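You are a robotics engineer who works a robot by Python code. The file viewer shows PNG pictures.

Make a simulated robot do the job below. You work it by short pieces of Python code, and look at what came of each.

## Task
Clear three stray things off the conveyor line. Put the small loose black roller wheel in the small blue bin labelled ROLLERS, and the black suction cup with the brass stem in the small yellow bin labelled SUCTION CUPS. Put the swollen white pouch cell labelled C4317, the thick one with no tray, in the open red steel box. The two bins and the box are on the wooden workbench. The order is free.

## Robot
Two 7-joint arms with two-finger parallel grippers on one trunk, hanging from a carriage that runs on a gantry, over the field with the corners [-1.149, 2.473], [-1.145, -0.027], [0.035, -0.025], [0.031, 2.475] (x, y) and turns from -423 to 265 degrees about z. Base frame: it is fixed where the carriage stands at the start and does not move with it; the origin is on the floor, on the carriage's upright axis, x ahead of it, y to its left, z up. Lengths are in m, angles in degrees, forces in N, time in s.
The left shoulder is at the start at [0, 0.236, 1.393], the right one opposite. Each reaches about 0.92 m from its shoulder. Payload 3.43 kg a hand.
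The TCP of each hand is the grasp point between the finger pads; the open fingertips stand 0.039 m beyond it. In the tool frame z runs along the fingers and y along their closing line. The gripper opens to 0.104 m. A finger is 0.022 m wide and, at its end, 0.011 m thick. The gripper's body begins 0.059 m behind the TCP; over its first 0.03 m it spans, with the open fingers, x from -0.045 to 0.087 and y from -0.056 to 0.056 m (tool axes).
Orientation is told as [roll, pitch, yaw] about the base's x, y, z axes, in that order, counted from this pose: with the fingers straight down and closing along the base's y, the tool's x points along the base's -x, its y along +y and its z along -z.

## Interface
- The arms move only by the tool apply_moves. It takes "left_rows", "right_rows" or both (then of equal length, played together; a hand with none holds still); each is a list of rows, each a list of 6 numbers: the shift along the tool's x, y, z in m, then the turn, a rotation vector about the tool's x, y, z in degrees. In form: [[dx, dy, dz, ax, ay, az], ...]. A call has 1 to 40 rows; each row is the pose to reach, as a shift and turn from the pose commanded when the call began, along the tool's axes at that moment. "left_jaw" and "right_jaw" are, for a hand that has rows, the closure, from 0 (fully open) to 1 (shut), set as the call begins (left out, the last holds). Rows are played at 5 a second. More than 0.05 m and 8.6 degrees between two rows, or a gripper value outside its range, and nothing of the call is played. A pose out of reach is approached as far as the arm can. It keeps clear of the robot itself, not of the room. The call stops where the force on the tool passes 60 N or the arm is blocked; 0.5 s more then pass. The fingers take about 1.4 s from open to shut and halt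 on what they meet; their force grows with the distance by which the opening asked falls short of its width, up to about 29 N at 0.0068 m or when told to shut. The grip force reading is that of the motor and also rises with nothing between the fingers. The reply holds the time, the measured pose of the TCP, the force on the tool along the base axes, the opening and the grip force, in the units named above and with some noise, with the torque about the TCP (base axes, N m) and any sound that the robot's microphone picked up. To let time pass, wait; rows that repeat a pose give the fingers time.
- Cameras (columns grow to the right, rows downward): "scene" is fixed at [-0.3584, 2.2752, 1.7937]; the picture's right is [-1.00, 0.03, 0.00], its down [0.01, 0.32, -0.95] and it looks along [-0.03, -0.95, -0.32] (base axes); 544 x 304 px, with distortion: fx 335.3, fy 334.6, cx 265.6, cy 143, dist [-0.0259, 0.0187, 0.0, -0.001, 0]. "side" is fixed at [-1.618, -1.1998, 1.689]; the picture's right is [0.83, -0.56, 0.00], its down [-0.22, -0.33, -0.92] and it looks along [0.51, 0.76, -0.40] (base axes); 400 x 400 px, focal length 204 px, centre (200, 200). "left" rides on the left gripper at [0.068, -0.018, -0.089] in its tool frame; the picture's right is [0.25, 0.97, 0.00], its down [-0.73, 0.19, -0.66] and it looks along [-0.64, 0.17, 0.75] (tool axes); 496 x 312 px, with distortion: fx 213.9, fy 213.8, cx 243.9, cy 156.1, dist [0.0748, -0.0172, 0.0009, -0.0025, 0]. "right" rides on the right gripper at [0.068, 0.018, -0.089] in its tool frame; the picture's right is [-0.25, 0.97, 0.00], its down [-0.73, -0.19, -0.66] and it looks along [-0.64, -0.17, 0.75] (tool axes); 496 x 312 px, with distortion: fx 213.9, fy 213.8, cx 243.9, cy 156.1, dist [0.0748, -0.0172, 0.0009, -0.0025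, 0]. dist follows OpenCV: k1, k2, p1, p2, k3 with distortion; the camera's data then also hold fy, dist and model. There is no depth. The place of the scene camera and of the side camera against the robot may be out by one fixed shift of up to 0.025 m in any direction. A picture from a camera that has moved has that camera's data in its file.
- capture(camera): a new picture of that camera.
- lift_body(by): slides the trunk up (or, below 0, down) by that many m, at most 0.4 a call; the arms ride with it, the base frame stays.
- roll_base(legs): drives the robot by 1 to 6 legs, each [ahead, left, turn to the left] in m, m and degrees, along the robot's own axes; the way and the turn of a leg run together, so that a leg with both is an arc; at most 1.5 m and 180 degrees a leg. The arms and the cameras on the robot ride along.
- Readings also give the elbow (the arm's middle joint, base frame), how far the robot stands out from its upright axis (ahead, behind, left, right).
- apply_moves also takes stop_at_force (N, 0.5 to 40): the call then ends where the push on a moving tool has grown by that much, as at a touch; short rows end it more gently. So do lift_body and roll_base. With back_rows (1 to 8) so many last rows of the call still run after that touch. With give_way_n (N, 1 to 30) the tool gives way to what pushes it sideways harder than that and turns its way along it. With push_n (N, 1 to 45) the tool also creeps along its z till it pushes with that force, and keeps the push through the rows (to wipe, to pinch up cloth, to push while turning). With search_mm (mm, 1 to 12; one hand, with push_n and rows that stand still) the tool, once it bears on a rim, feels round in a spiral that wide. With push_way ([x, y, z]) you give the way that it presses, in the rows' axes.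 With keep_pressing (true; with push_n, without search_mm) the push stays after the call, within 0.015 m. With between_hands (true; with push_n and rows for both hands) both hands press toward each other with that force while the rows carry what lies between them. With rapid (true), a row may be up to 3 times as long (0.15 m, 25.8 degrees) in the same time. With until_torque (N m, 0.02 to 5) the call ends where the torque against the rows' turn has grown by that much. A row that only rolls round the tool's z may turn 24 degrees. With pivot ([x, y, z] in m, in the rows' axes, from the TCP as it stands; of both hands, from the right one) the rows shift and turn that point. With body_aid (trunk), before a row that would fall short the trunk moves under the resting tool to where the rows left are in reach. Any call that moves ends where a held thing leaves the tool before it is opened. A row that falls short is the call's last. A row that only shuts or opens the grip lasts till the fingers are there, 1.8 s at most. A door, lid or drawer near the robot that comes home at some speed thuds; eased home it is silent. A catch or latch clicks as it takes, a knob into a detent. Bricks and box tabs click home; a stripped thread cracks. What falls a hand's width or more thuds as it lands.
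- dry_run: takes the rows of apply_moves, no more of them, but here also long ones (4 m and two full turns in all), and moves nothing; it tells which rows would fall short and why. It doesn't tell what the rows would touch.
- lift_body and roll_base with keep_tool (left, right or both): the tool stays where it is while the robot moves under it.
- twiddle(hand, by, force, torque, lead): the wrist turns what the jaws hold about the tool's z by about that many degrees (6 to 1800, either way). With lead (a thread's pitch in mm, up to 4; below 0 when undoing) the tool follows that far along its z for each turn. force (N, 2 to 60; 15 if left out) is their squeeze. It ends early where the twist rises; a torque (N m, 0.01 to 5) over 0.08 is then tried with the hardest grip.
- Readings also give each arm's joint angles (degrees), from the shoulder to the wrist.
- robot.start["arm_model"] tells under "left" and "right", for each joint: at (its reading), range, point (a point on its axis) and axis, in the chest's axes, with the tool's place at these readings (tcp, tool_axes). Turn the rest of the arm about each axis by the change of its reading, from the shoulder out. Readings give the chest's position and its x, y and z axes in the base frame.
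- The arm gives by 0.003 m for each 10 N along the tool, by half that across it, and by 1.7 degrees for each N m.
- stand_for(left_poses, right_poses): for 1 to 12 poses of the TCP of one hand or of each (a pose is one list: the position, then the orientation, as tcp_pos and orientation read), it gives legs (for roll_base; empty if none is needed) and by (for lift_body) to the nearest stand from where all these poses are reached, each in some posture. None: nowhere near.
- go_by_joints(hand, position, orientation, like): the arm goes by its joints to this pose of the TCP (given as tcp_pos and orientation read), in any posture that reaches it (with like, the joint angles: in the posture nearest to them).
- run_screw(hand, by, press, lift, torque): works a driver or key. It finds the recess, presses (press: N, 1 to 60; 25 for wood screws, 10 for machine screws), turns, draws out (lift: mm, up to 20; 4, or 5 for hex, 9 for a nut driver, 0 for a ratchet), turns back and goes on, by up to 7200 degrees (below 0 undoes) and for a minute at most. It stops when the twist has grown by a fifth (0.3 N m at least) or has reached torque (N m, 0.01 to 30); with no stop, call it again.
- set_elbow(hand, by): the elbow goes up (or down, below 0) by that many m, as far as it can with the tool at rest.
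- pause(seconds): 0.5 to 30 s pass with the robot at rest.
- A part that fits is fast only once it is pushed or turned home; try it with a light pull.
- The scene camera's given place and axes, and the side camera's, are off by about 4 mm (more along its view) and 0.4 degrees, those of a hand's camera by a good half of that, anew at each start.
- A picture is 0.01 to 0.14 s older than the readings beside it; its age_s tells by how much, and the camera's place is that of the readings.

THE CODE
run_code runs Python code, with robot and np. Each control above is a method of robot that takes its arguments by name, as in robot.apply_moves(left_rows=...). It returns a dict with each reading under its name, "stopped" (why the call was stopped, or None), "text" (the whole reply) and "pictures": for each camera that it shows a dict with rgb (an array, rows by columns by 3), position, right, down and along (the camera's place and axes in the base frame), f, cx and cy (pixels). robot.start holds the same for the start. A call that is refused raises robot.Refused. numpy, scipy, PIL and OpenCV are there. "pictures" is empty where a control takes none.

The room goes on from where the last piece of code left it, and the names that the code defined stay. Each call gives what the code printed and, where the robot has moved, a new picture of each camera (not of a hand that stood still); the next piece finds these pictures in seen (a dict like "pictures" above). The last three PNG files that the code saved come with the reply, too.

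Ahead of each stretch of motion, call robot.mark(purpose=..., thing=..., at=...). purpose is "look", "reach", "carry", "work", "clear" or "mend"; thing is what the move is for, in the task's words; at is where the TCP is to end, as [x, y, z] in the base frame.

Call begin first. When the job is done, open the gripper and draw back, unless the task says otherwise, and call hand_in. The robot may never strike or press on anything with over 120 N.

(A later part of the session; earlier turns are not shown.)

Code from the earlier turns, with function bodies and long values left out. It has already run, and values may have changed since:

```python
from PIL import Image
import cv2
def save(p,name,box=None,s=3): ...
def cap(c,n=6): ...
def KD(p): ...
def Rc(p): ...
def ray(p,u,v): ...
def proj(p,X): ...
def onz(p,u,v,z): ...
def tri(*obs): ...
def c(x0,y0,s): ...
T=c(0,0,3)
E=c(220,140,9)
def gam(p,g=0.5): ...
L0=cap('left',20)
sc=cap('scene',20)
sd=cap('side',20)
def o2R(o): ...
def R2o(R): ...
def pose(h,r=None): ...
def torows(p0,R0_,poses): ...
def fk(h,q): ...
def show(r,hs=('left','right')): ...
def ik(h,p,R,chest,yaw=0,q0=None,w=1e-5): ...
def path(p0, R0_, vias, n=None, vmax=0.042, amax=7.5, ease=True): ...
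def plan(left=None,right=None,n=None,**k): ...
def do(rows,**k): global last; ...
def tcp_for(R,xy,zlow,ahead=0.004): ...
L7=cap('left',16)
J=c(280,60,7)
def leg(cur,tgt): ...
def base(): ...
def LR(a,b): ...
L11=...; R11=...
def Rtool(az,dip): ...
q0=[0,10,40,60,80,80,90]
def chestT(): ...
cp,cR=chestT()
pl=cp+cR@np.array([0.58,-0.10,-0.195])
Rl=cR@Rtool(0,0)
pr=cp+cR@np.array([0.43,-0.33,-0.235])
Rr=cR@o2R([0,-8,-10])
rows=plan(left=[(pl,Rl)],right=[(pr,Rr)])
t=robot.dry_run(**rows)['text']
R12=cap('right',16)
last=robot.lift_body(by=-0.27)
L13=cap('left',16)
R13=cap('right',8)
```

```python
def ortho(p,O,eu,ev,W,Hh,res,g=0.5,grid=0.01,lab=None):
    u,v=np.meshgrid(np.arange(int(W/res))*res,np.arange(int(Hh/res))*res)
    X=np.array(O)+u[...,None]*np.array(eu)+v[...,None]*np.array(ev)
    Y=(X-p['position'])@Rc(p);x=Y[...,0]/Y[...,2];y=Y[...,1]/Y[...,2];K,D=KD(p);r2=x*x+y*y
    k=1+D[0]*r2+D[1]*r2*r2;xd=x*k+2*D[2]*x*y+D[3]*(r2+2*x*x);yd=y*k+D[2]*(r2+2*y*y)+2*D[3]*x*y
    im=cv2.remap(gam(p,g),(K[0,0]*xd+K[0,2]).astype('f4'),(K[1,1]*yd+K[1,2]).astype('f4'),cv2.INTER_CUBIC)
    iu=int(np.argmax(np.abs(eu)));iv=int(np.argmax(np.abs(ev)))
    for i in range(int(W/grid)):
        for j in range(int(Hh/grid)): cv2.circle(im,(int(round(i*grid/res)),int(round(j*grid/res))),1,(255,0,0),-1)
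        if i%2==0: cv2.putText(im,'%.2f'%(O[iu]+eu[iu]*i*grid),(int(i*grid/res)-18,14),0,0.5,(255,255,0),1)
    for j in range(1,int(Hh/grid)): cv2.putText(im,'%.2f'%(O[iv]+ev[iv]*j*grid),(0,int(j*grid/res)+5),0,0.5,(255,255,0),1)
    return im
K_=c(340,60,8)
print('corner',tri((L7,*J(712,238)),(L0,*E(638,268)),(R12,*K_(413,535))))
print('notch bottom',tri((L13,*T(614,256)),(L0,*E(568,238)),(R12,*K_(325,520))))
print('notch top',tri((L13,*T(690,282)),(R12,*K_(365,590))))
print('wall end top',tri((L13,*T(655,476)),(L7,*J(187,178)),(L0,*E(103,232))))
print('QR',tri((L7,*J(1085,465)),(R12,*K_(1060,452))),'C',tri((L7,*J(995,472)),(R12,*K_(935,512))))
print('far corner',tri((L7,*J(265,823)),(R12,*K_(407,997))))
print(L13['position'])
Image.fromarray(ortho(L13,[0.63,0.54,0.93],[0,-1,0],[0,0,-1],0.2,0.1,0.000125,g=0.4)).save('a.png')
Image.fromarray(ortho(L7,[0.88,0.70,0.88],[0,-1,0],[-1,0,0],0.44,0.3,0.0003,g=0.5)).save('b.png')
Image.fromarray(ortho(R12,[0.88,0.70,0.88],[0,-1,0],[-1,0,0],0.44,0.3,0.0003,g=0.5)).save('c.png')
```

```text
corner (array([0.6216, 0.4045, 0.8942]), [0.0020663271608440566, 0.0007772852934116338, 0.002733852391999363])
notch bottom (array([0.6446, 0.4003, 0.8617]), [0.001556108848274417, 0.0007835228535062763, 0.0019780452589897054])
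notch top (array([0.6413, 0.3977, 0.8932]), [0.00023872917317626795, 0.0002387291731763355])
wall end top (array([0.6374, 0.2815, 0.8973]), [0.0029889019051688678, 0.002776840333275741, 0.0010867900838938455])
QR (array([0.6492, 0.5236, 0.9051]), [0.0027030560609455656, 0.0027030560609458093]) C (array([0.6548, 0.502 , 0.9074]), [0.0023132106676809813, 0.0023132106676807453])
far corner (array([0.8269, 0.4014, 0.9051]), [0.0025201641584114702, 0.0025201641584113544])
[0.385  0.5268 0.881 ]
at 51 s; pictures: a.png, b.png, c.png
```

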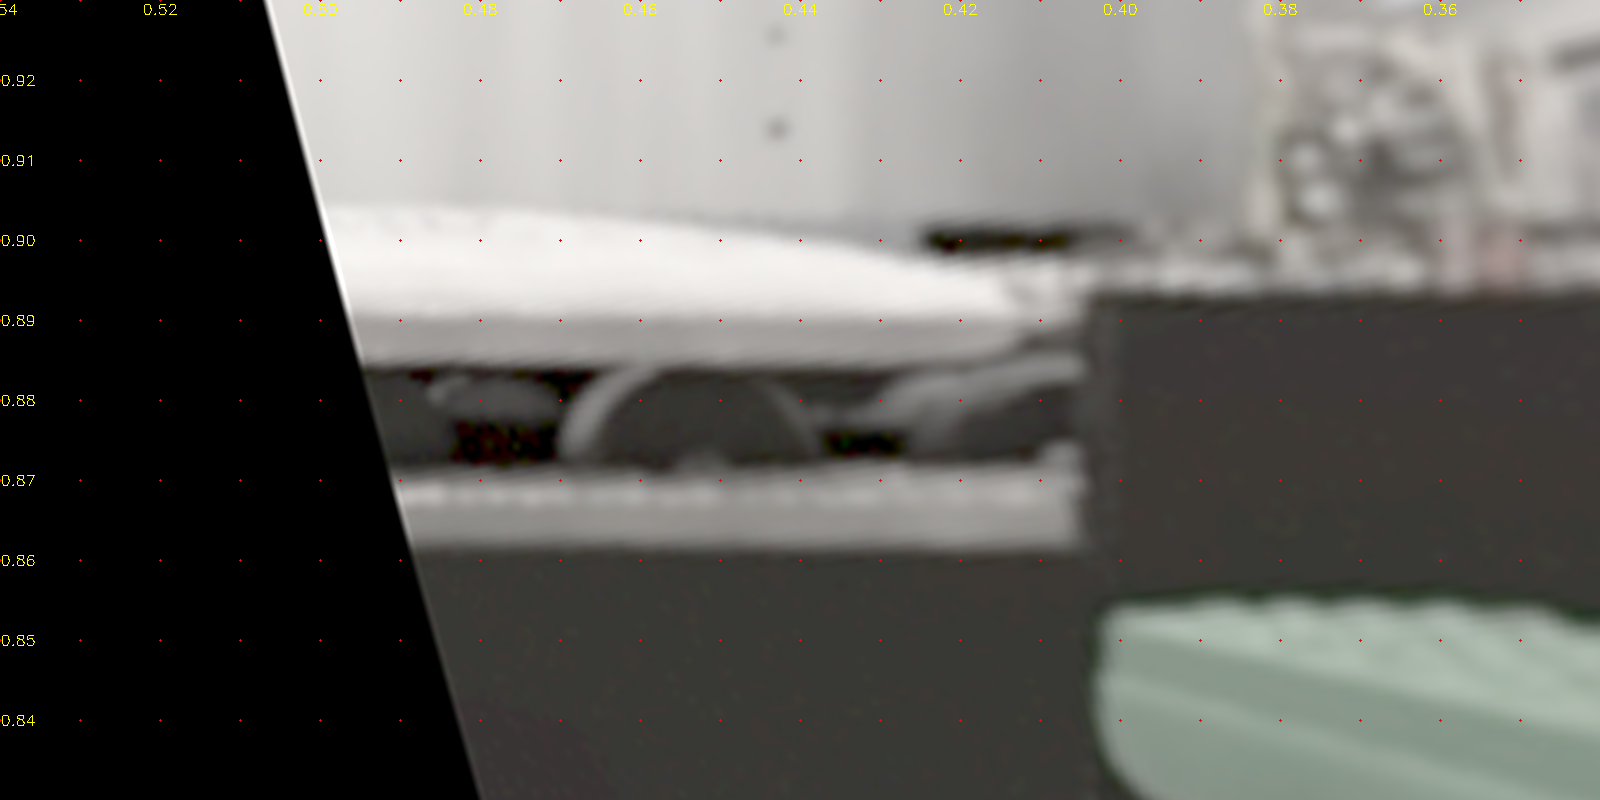

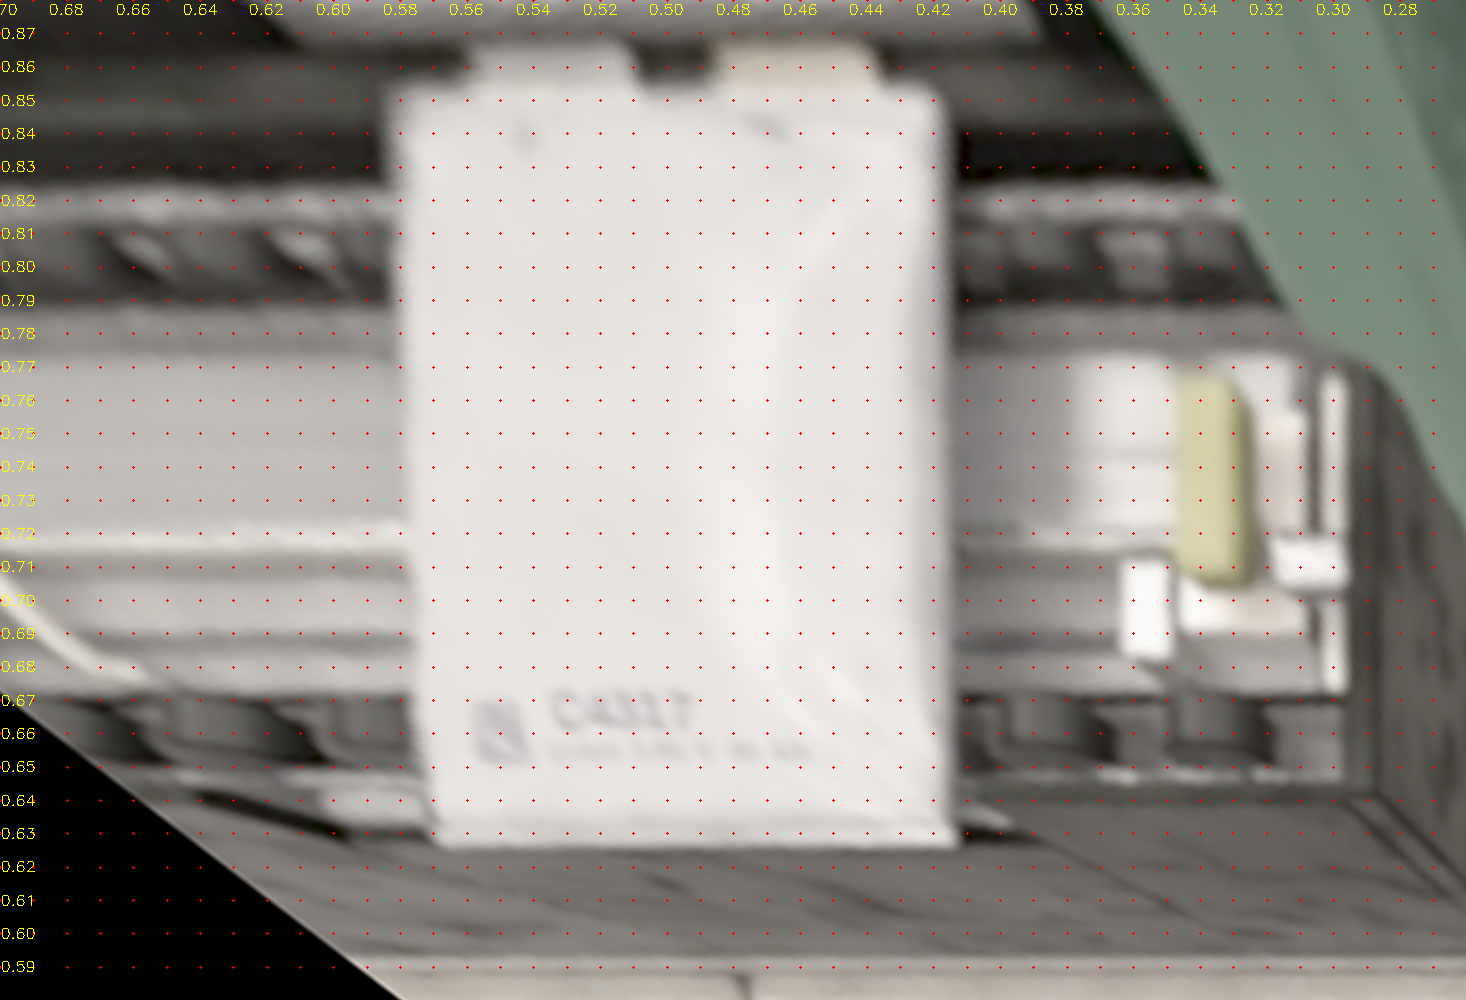

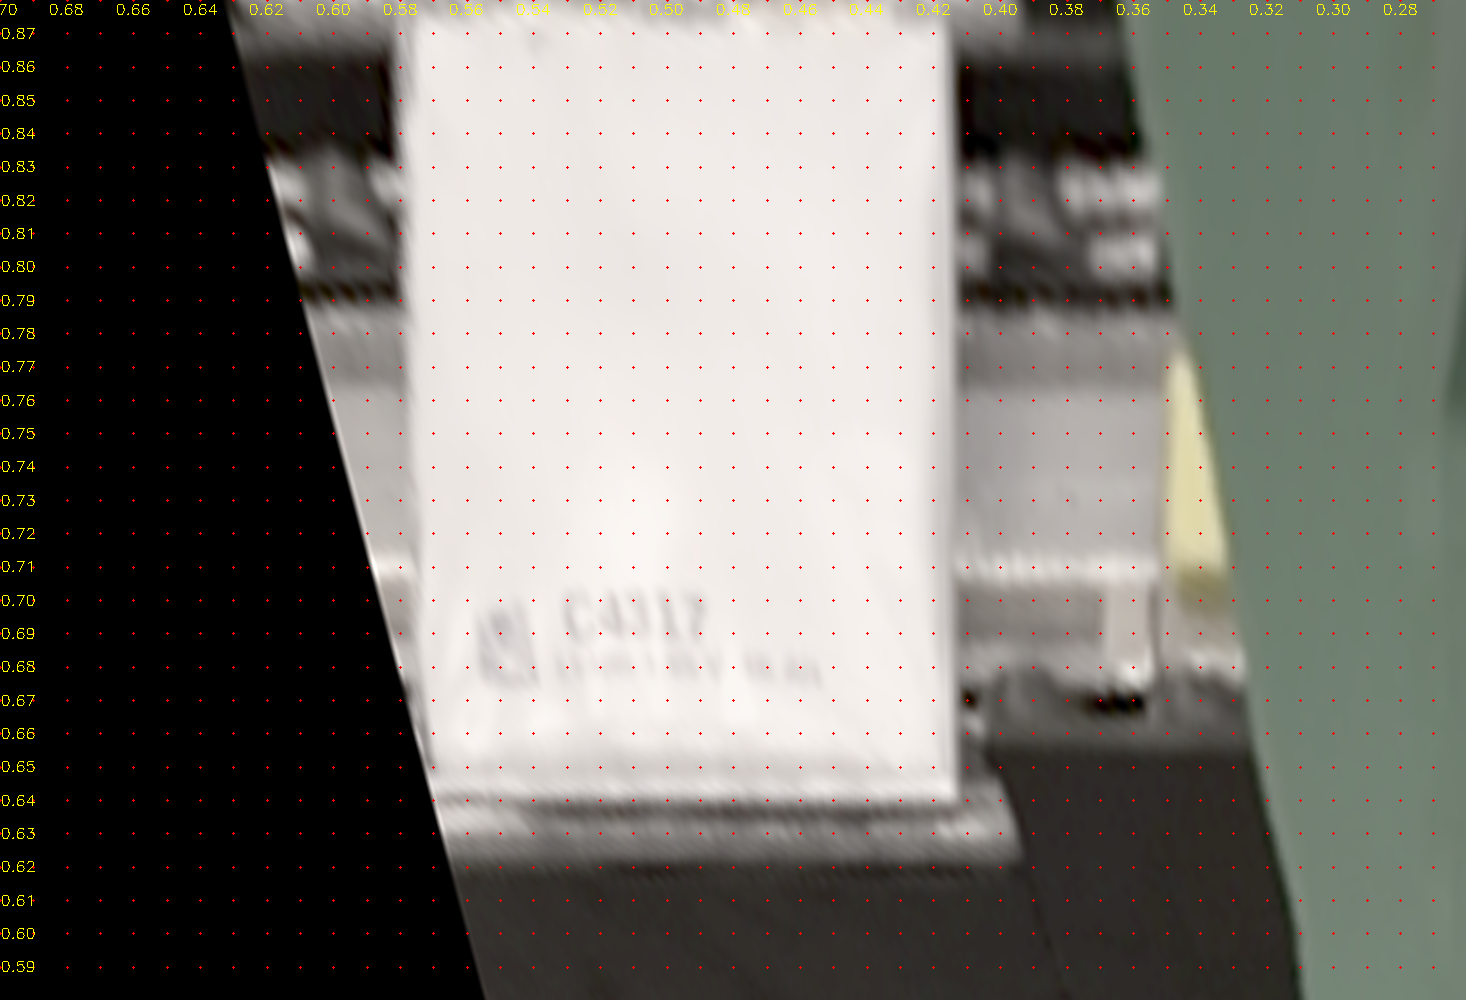

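```python
RH=Rtool(0,0)
robot.mark(purpose='reach',thing='swollen white pouch cell C4317',at=[0.608,0.479,0.9015])
do(plan(left=[(np.array([0.572,0.479,0.9015]),RH)],n=5),left_jaw=1-0.036/0.104)
L14=cap('left',16)
save(gam(L14,0.5),'a.png',(130,0,360,170),6)
Image.fromarray(ortho(L14,[0.615,0.54,0.93],[0,-1,0],[0,0,-1],0.2,0.1,0.000125,g=0.4)).save('b.png')
print(L14['position'])
```

```text
stopped: None t 53.1 base [-0.1036, 0.5725, -1.9] chest [-0.1038, 0.5746, 1.1033] out [0.705, 0.157, 0.334, 0.387]
left [0.5711, 0.4786, 0.9013] [90.0, -0.1, -90.3] F [0.5, -0.2, 0.3] M [-0.02, 0.01, 0.01] w 0.0365 0.2 q [-34.3, 18.1, 23.2, 61.8, 96.0, 43.9, 147.0] el [0.0522, 0.7036, 0.8499]
right [0.3154, 0.2308, 0.8596] [0.1, -7.8, -11.7] F [0.2, -0.7, 0.6] M [-0.02, 0.02, 0.0] w 0.0574 0.1 q [12.5, -28.3, 82.0, 69.9, 113.9, 155.6, 111.1] el [-0.0359, 0.3233, 0.894]
[0.4816 0.5468 0.8826]
at 53 s; pictures: scene, left, side, a.png, b.png
```

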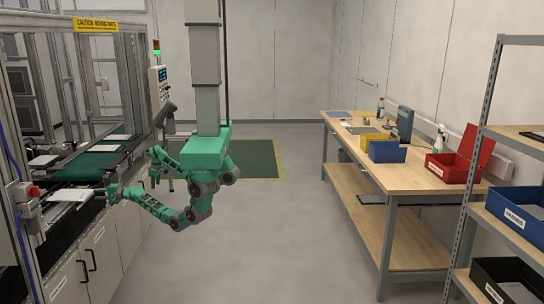

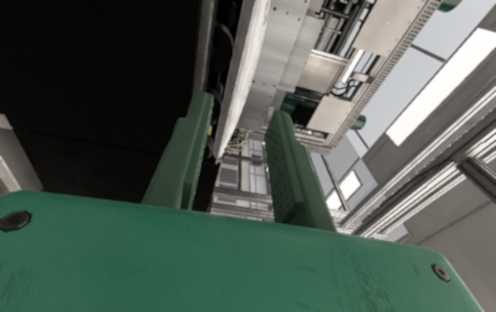

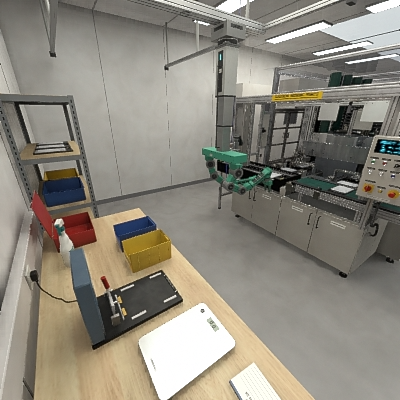

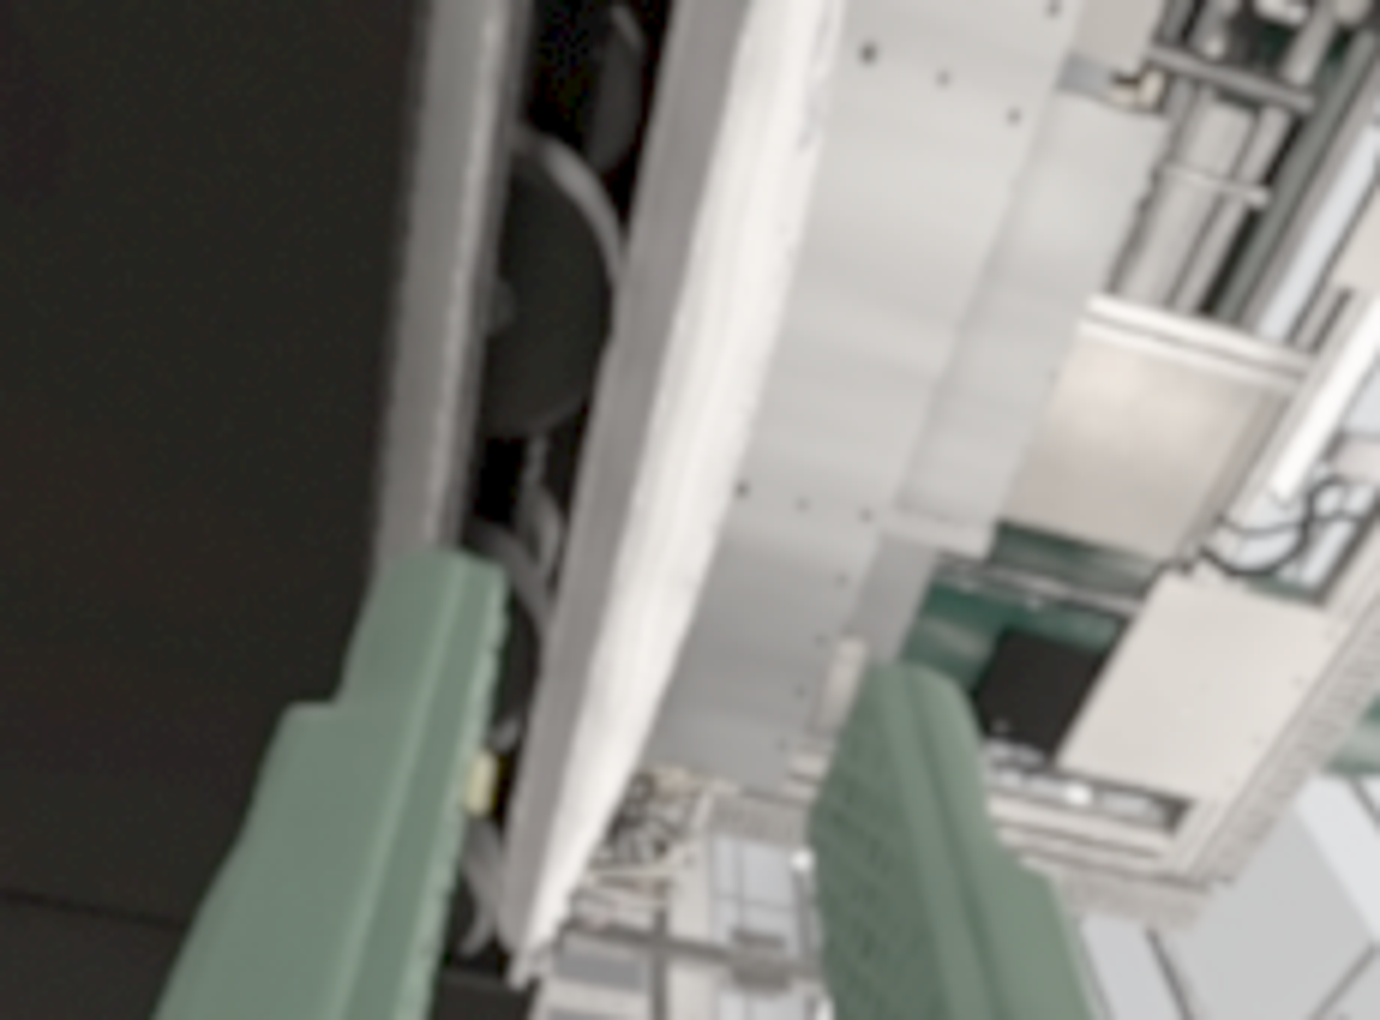

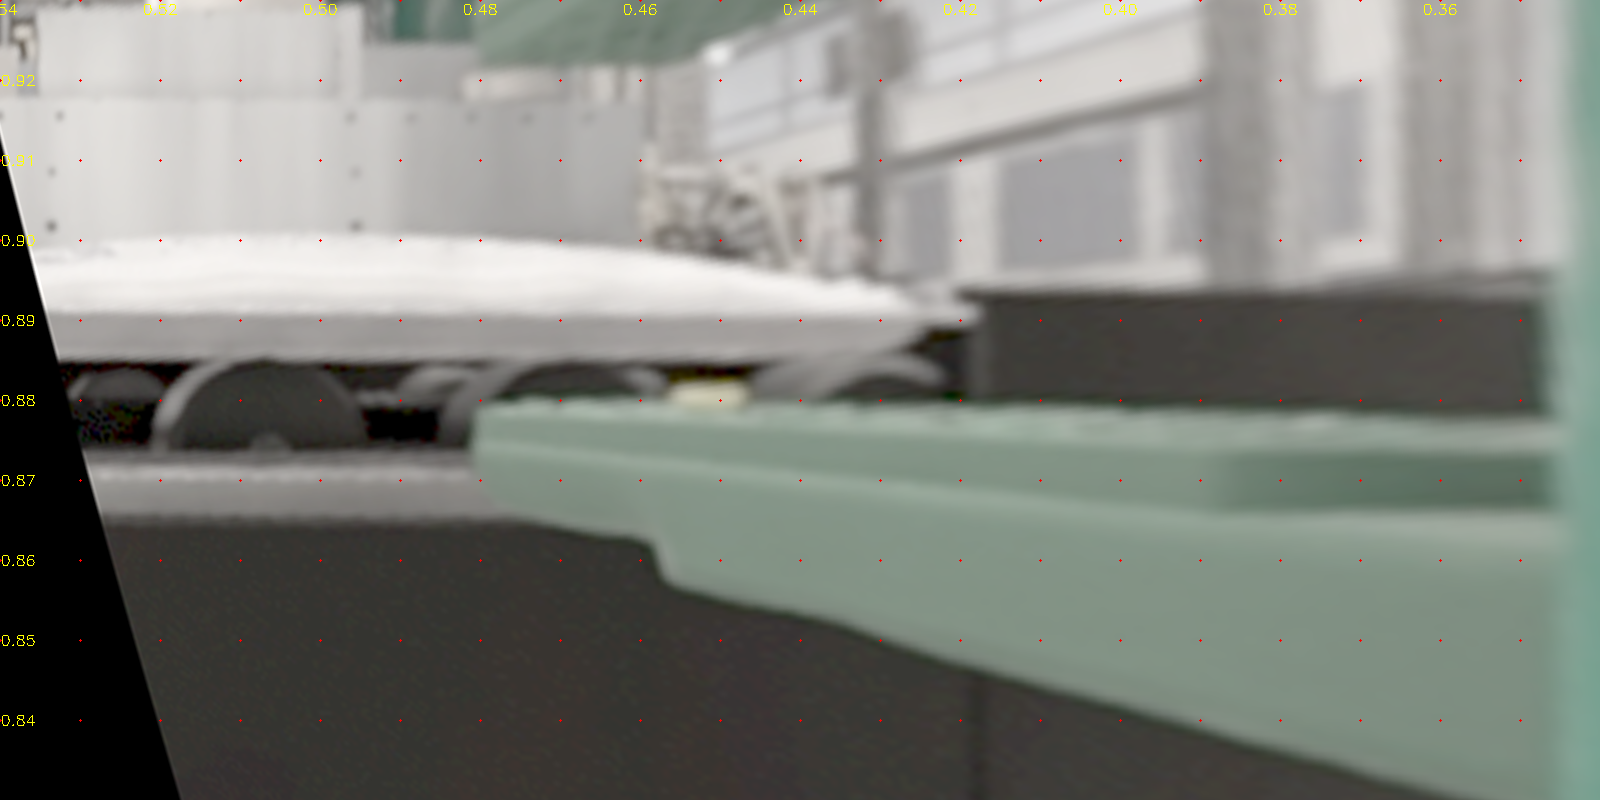

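```python
robot.mark(purpose='reach',thing='swollen white pouch cell C4317',at=[0.613,0.481,0.9055])
do(plan(left=[(np.array([0.585,0.481,0.9052]),RH),(np.array([0.613,0.481,0.9057]),RH)],n=7,ease=False),stop_at_force=4)
L15=cap('left',12)
save(gam(L15,0.5),'a.png',(130,0,360,220),5)
Image.fromarray(ortho(L15,[0.645,0.54,0.93],[0,-1,0],[0,0,-1],0.2,0.1,0.000125,g=0.4)).save('b.png')
```

```text
stopped: None t 55.2 base [-0.1036, 0.5725, -1.9] chest [-0.1036, 0.5746, 1.1033] out [0.749, 0.157, 0.333, 0.387]
left [0.6145, 0.481, 0.906] [90.0, 0.0, -89.8] F [0.4, -0.2, 0.4] M [-0.02, 0.0, -0.01] w 0.0365 0.0 q [-31.8, 27.9, 18.9, 53.4, 94.2, 40.7, 151.7] el [0.0859, 0.69, 0.8767]
right [0.3157, 0.2305, 0.8597] [0.1, -7.8, -11.7] F [0.3, -0.3, -0.4] M [-0.02, 0.02, -0.03] w 0.0574 0.0 q [12.5, -28.3, 82.0, 69.9, 113.9, 155.6, 111.0] el [-0.0359, 0.3233, 0.894]
at 55 s; pictures: scene, left, side, a.png, b.png
```

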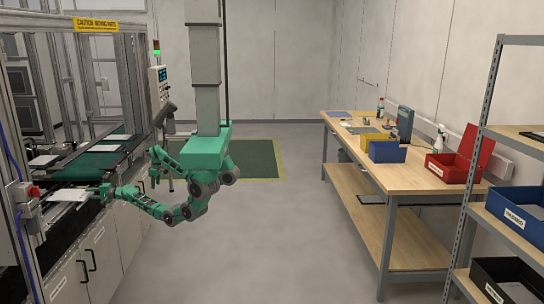

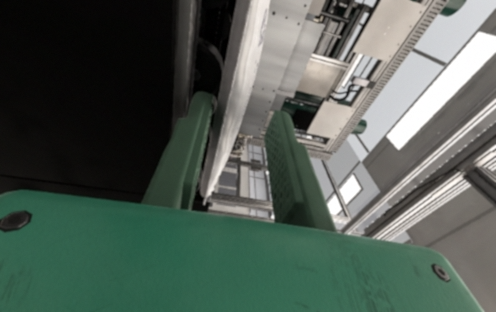

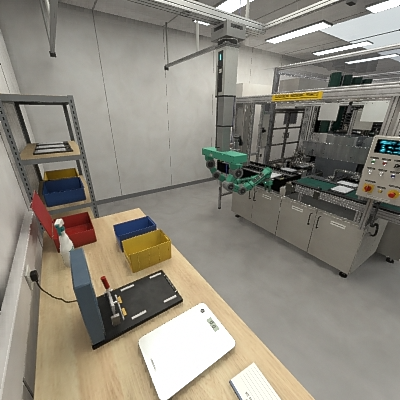

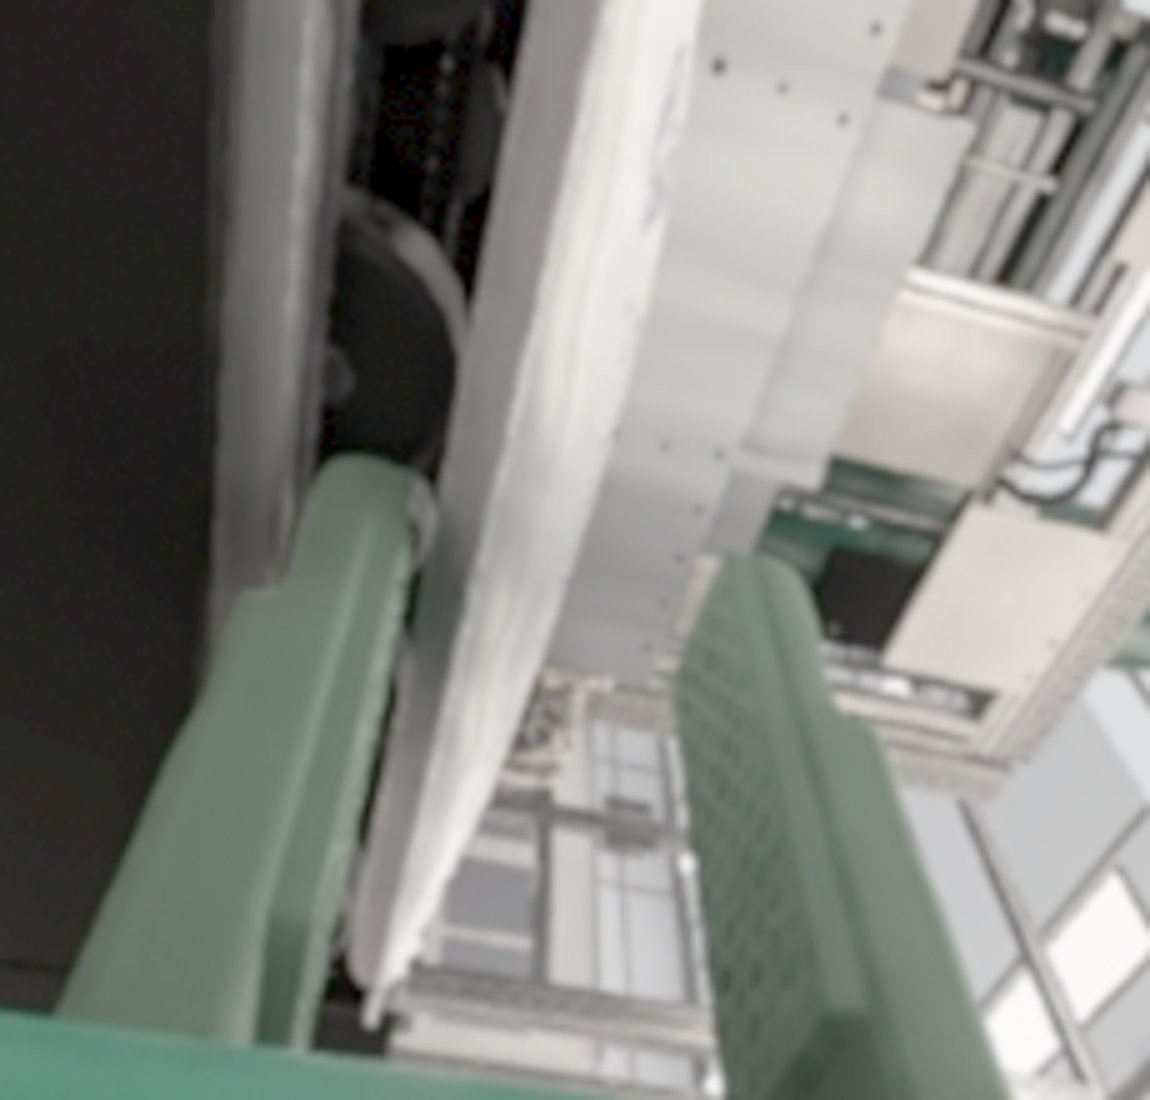

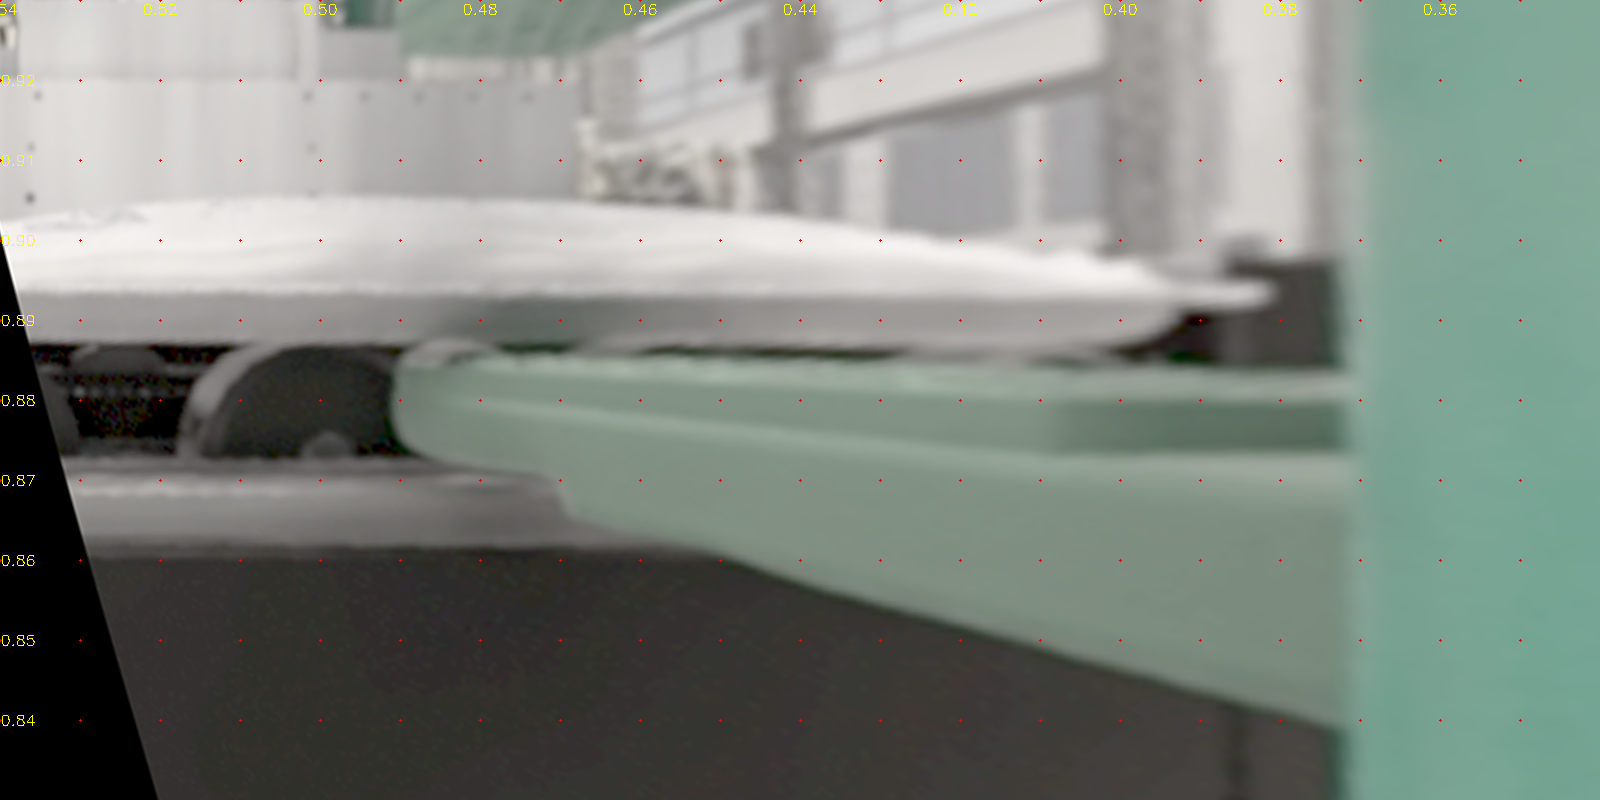

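```python
p,R=pose('left')
do(dict(left_rows=torows(p,R,[(p+[0.0005,0,-0.0005],R),(p+[0.001,0,-0.001],R),(p+[0.001,0,-0.002],R),(p+[0.001,0,-0.003],R),(p+[0.001,0,-0.003],R),(p+[0.001,0,-0.003],R)])),left_jaw=1)
L16=cap('left',8);sc16=cap('scene')
save(gam(L16,0.5),'a.png',(130,0,360,220),5);save(gam(sc16),'b.png',(25,165,145,245),12)
Image.fromarray(ortho(L16,[0.645,0.54,0.93],[0,-1,0],[0,0,-1],0.2,0.1,0.000125,g=0.4)).save('c.png')
```

```text
stopped: None t 57.4 base [-0.1036, 0.5725, -1.9] chest [-0.104, 0.5747, 1.1033] out [0.745, 0.157, 0.334, 0.387]
left [0.615, 0.4811, 0.9021] [90.3, -0.1, -89.8] F [0.2, 0.6, -0.6] M [0.01, -0.12, 0.0] w 0.0154 28.8 q [-31.8, 28.1, 18.2, 53.3, 93.0, 40.6, 153.0] el [0.0854, 0.687, 0.8759]
right [0.3153, 0.2307, 0.8596] [0.1, -7.8, -11.7] F [0.3, 0.5, 0.4] M [0.03, 0.01, -0.01] w 0.0574 0.0 q [12.5, -28.3, 82.0, 69.8, 113.9, 155.6, 111.0] el [-0.0359, 0.3233, 0.894]
at 57 s; pictures: scene, left, side, a.png, b.png, c.png
```

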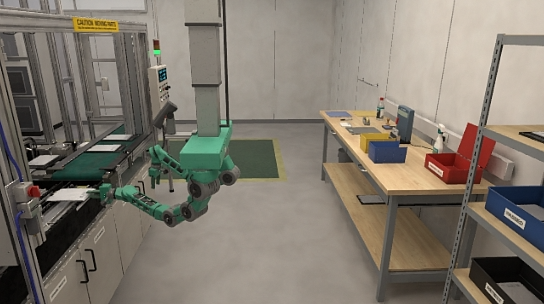

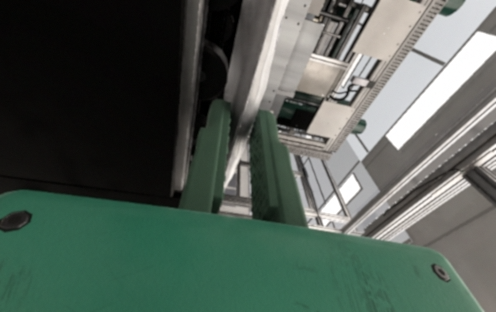

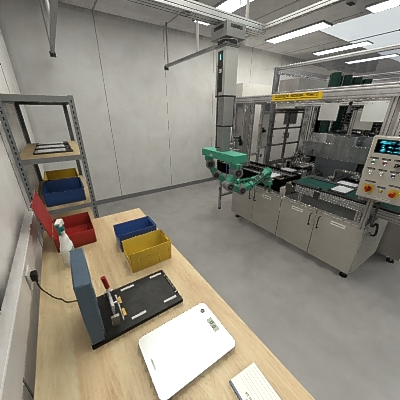

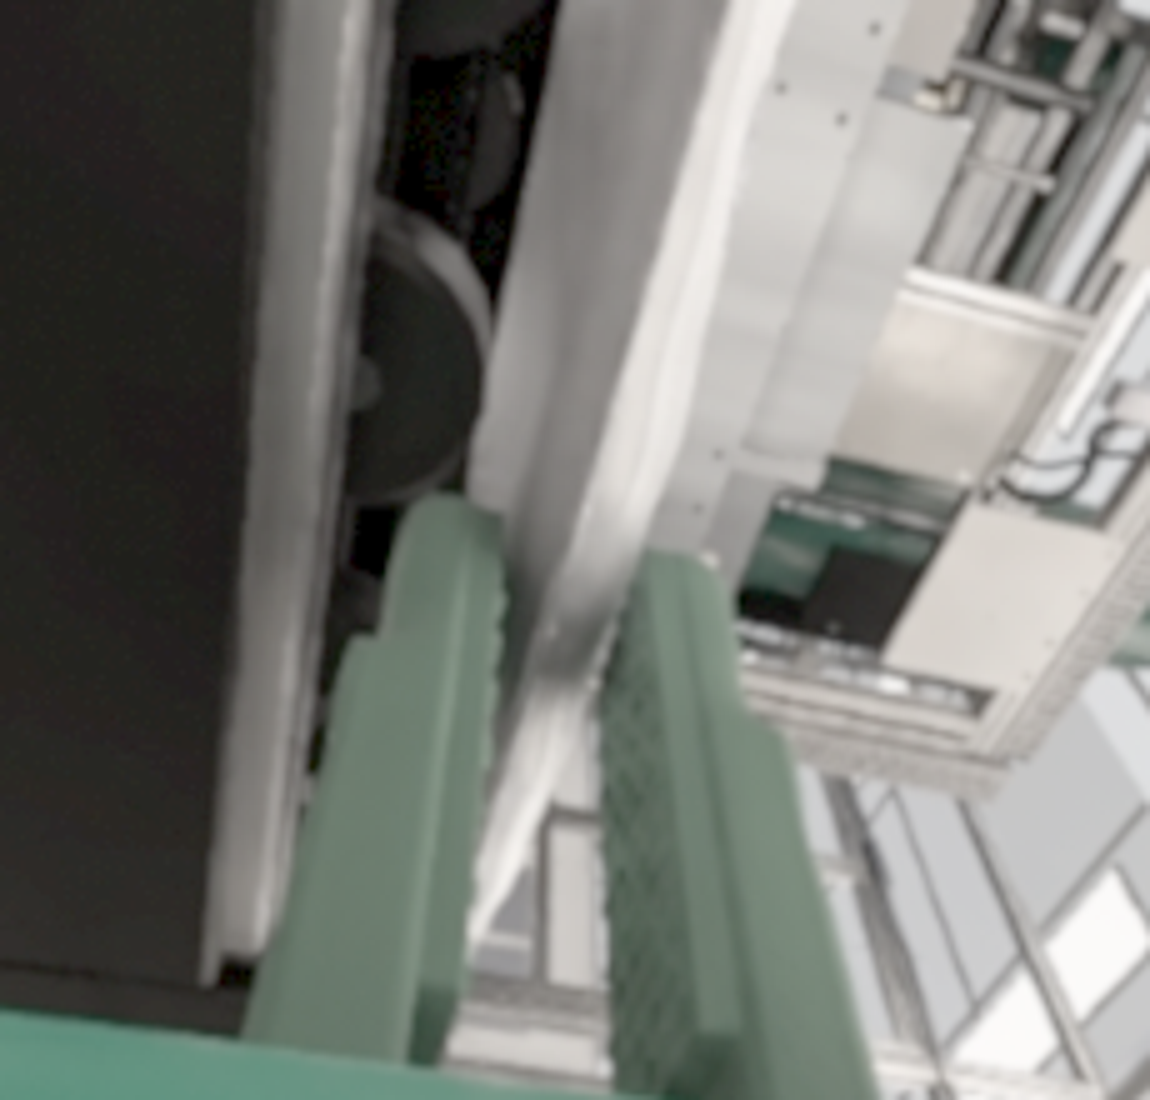

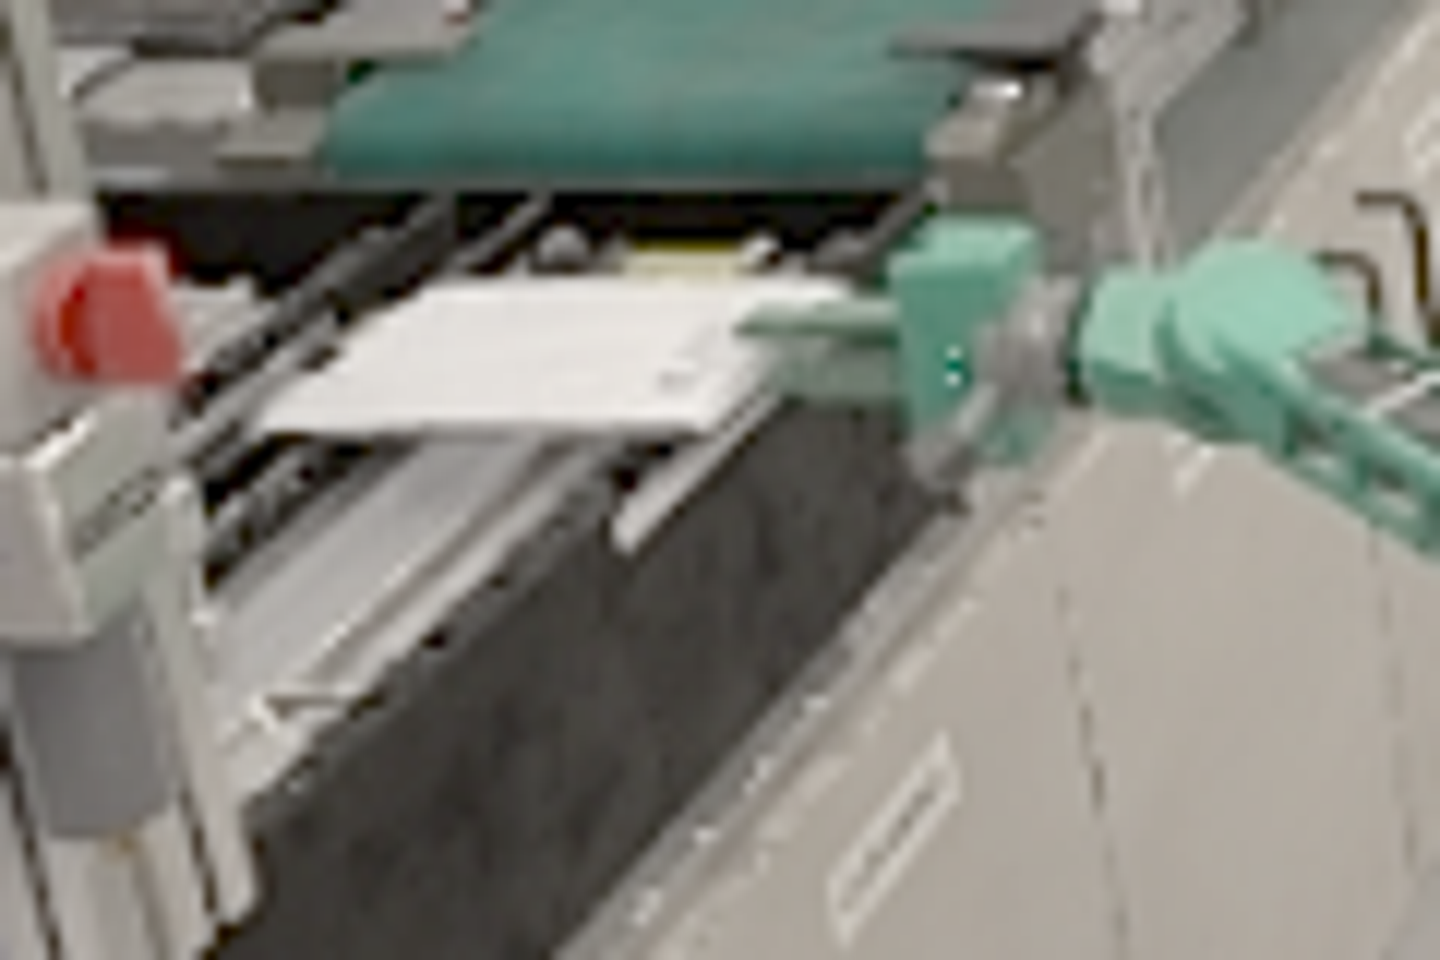

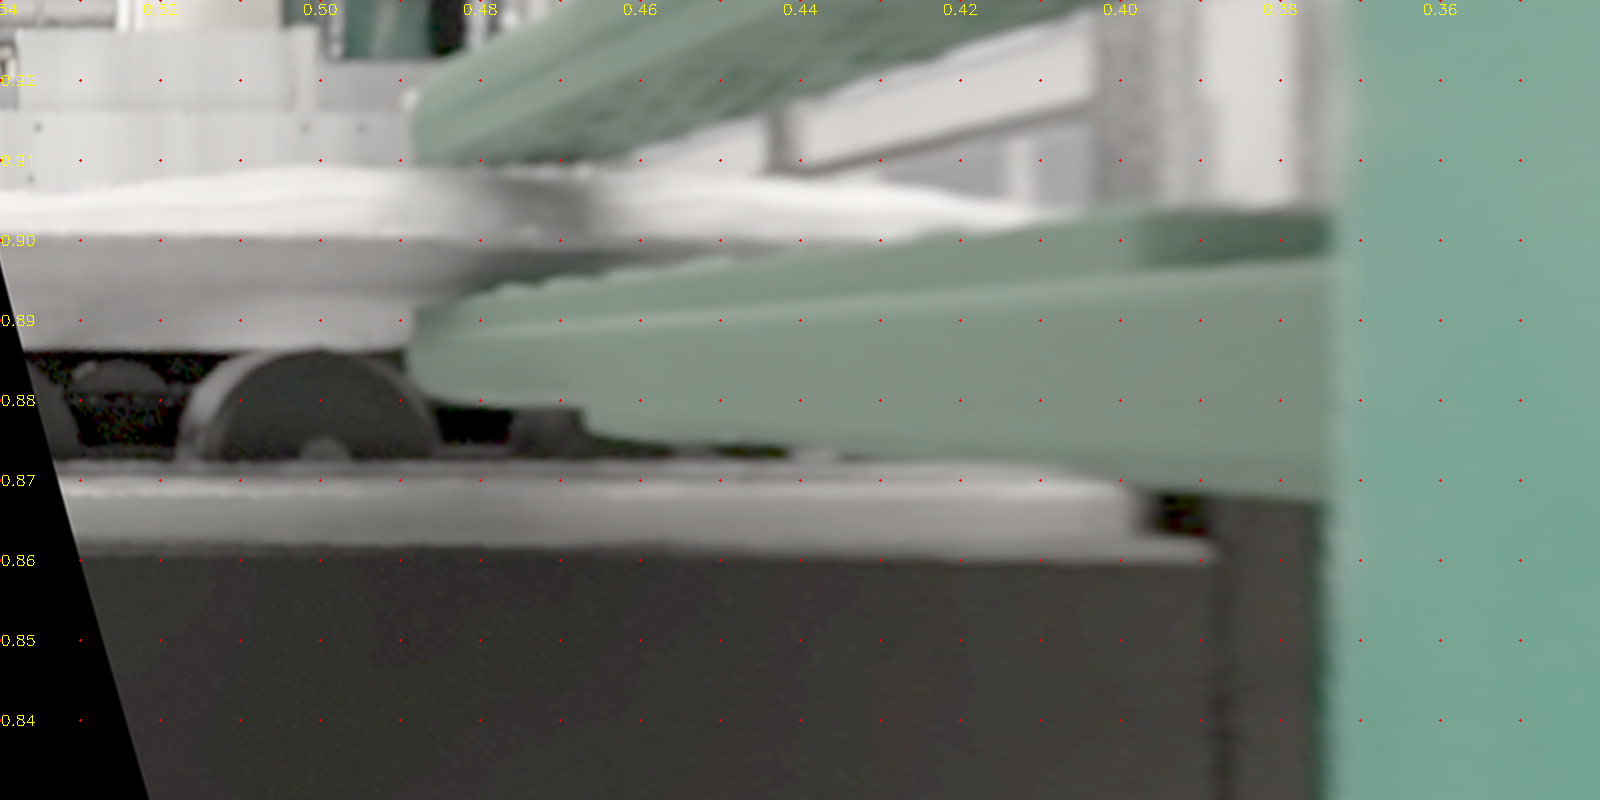

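```python
p,R=pose('left')
robot.mark(purpose='carry',thing='swollen white pouch cell C4317',at=list(p+[-0.015,0,0.04]))
do(plan(left=[(p+[-0.015,0,0.04],RH)],n=6))
L17=cap('left',8);sc17=cap('scene')
save(gam(L17,0.5),'a.png',(130,0,360,220),5);save(gam(sc17),'b.png',(25,155,145,235),12)
```

```text
stopped: None t 60.0 base [-0.1036, 0.5725, -1.9] chest [-0.1049, 0.5742, 1.1042] out [0.731, 0.158, 0.334, 0.387]
left [0.6016, 0.4812, 0.9412] [89.6, 0.0, -89.8] F [0.1, -0.8, -6.6] M [0.03, 0.56, 0.0] w 0.0154 28.5 q [-32.5, 24.2, 24.5, 57.2, 101.0, 43.8, 141.4] el [0.0778, 0.6891, 0.8791]
right [0.3148, 0.2323, 0.8579] [0.1, -7.8, -11.7] F [0.3, 0.4, 0.3] M [0.0, 0.0, 0.02] w 0.0574 0.0 q [12.5, -28.3, 82.0, 69.8, 113.9, 155.6, 111.0] el [-0.0359, 0.3233, 0.894]
at 60 s; pictures: scene, left, side, a.png, b.png
```

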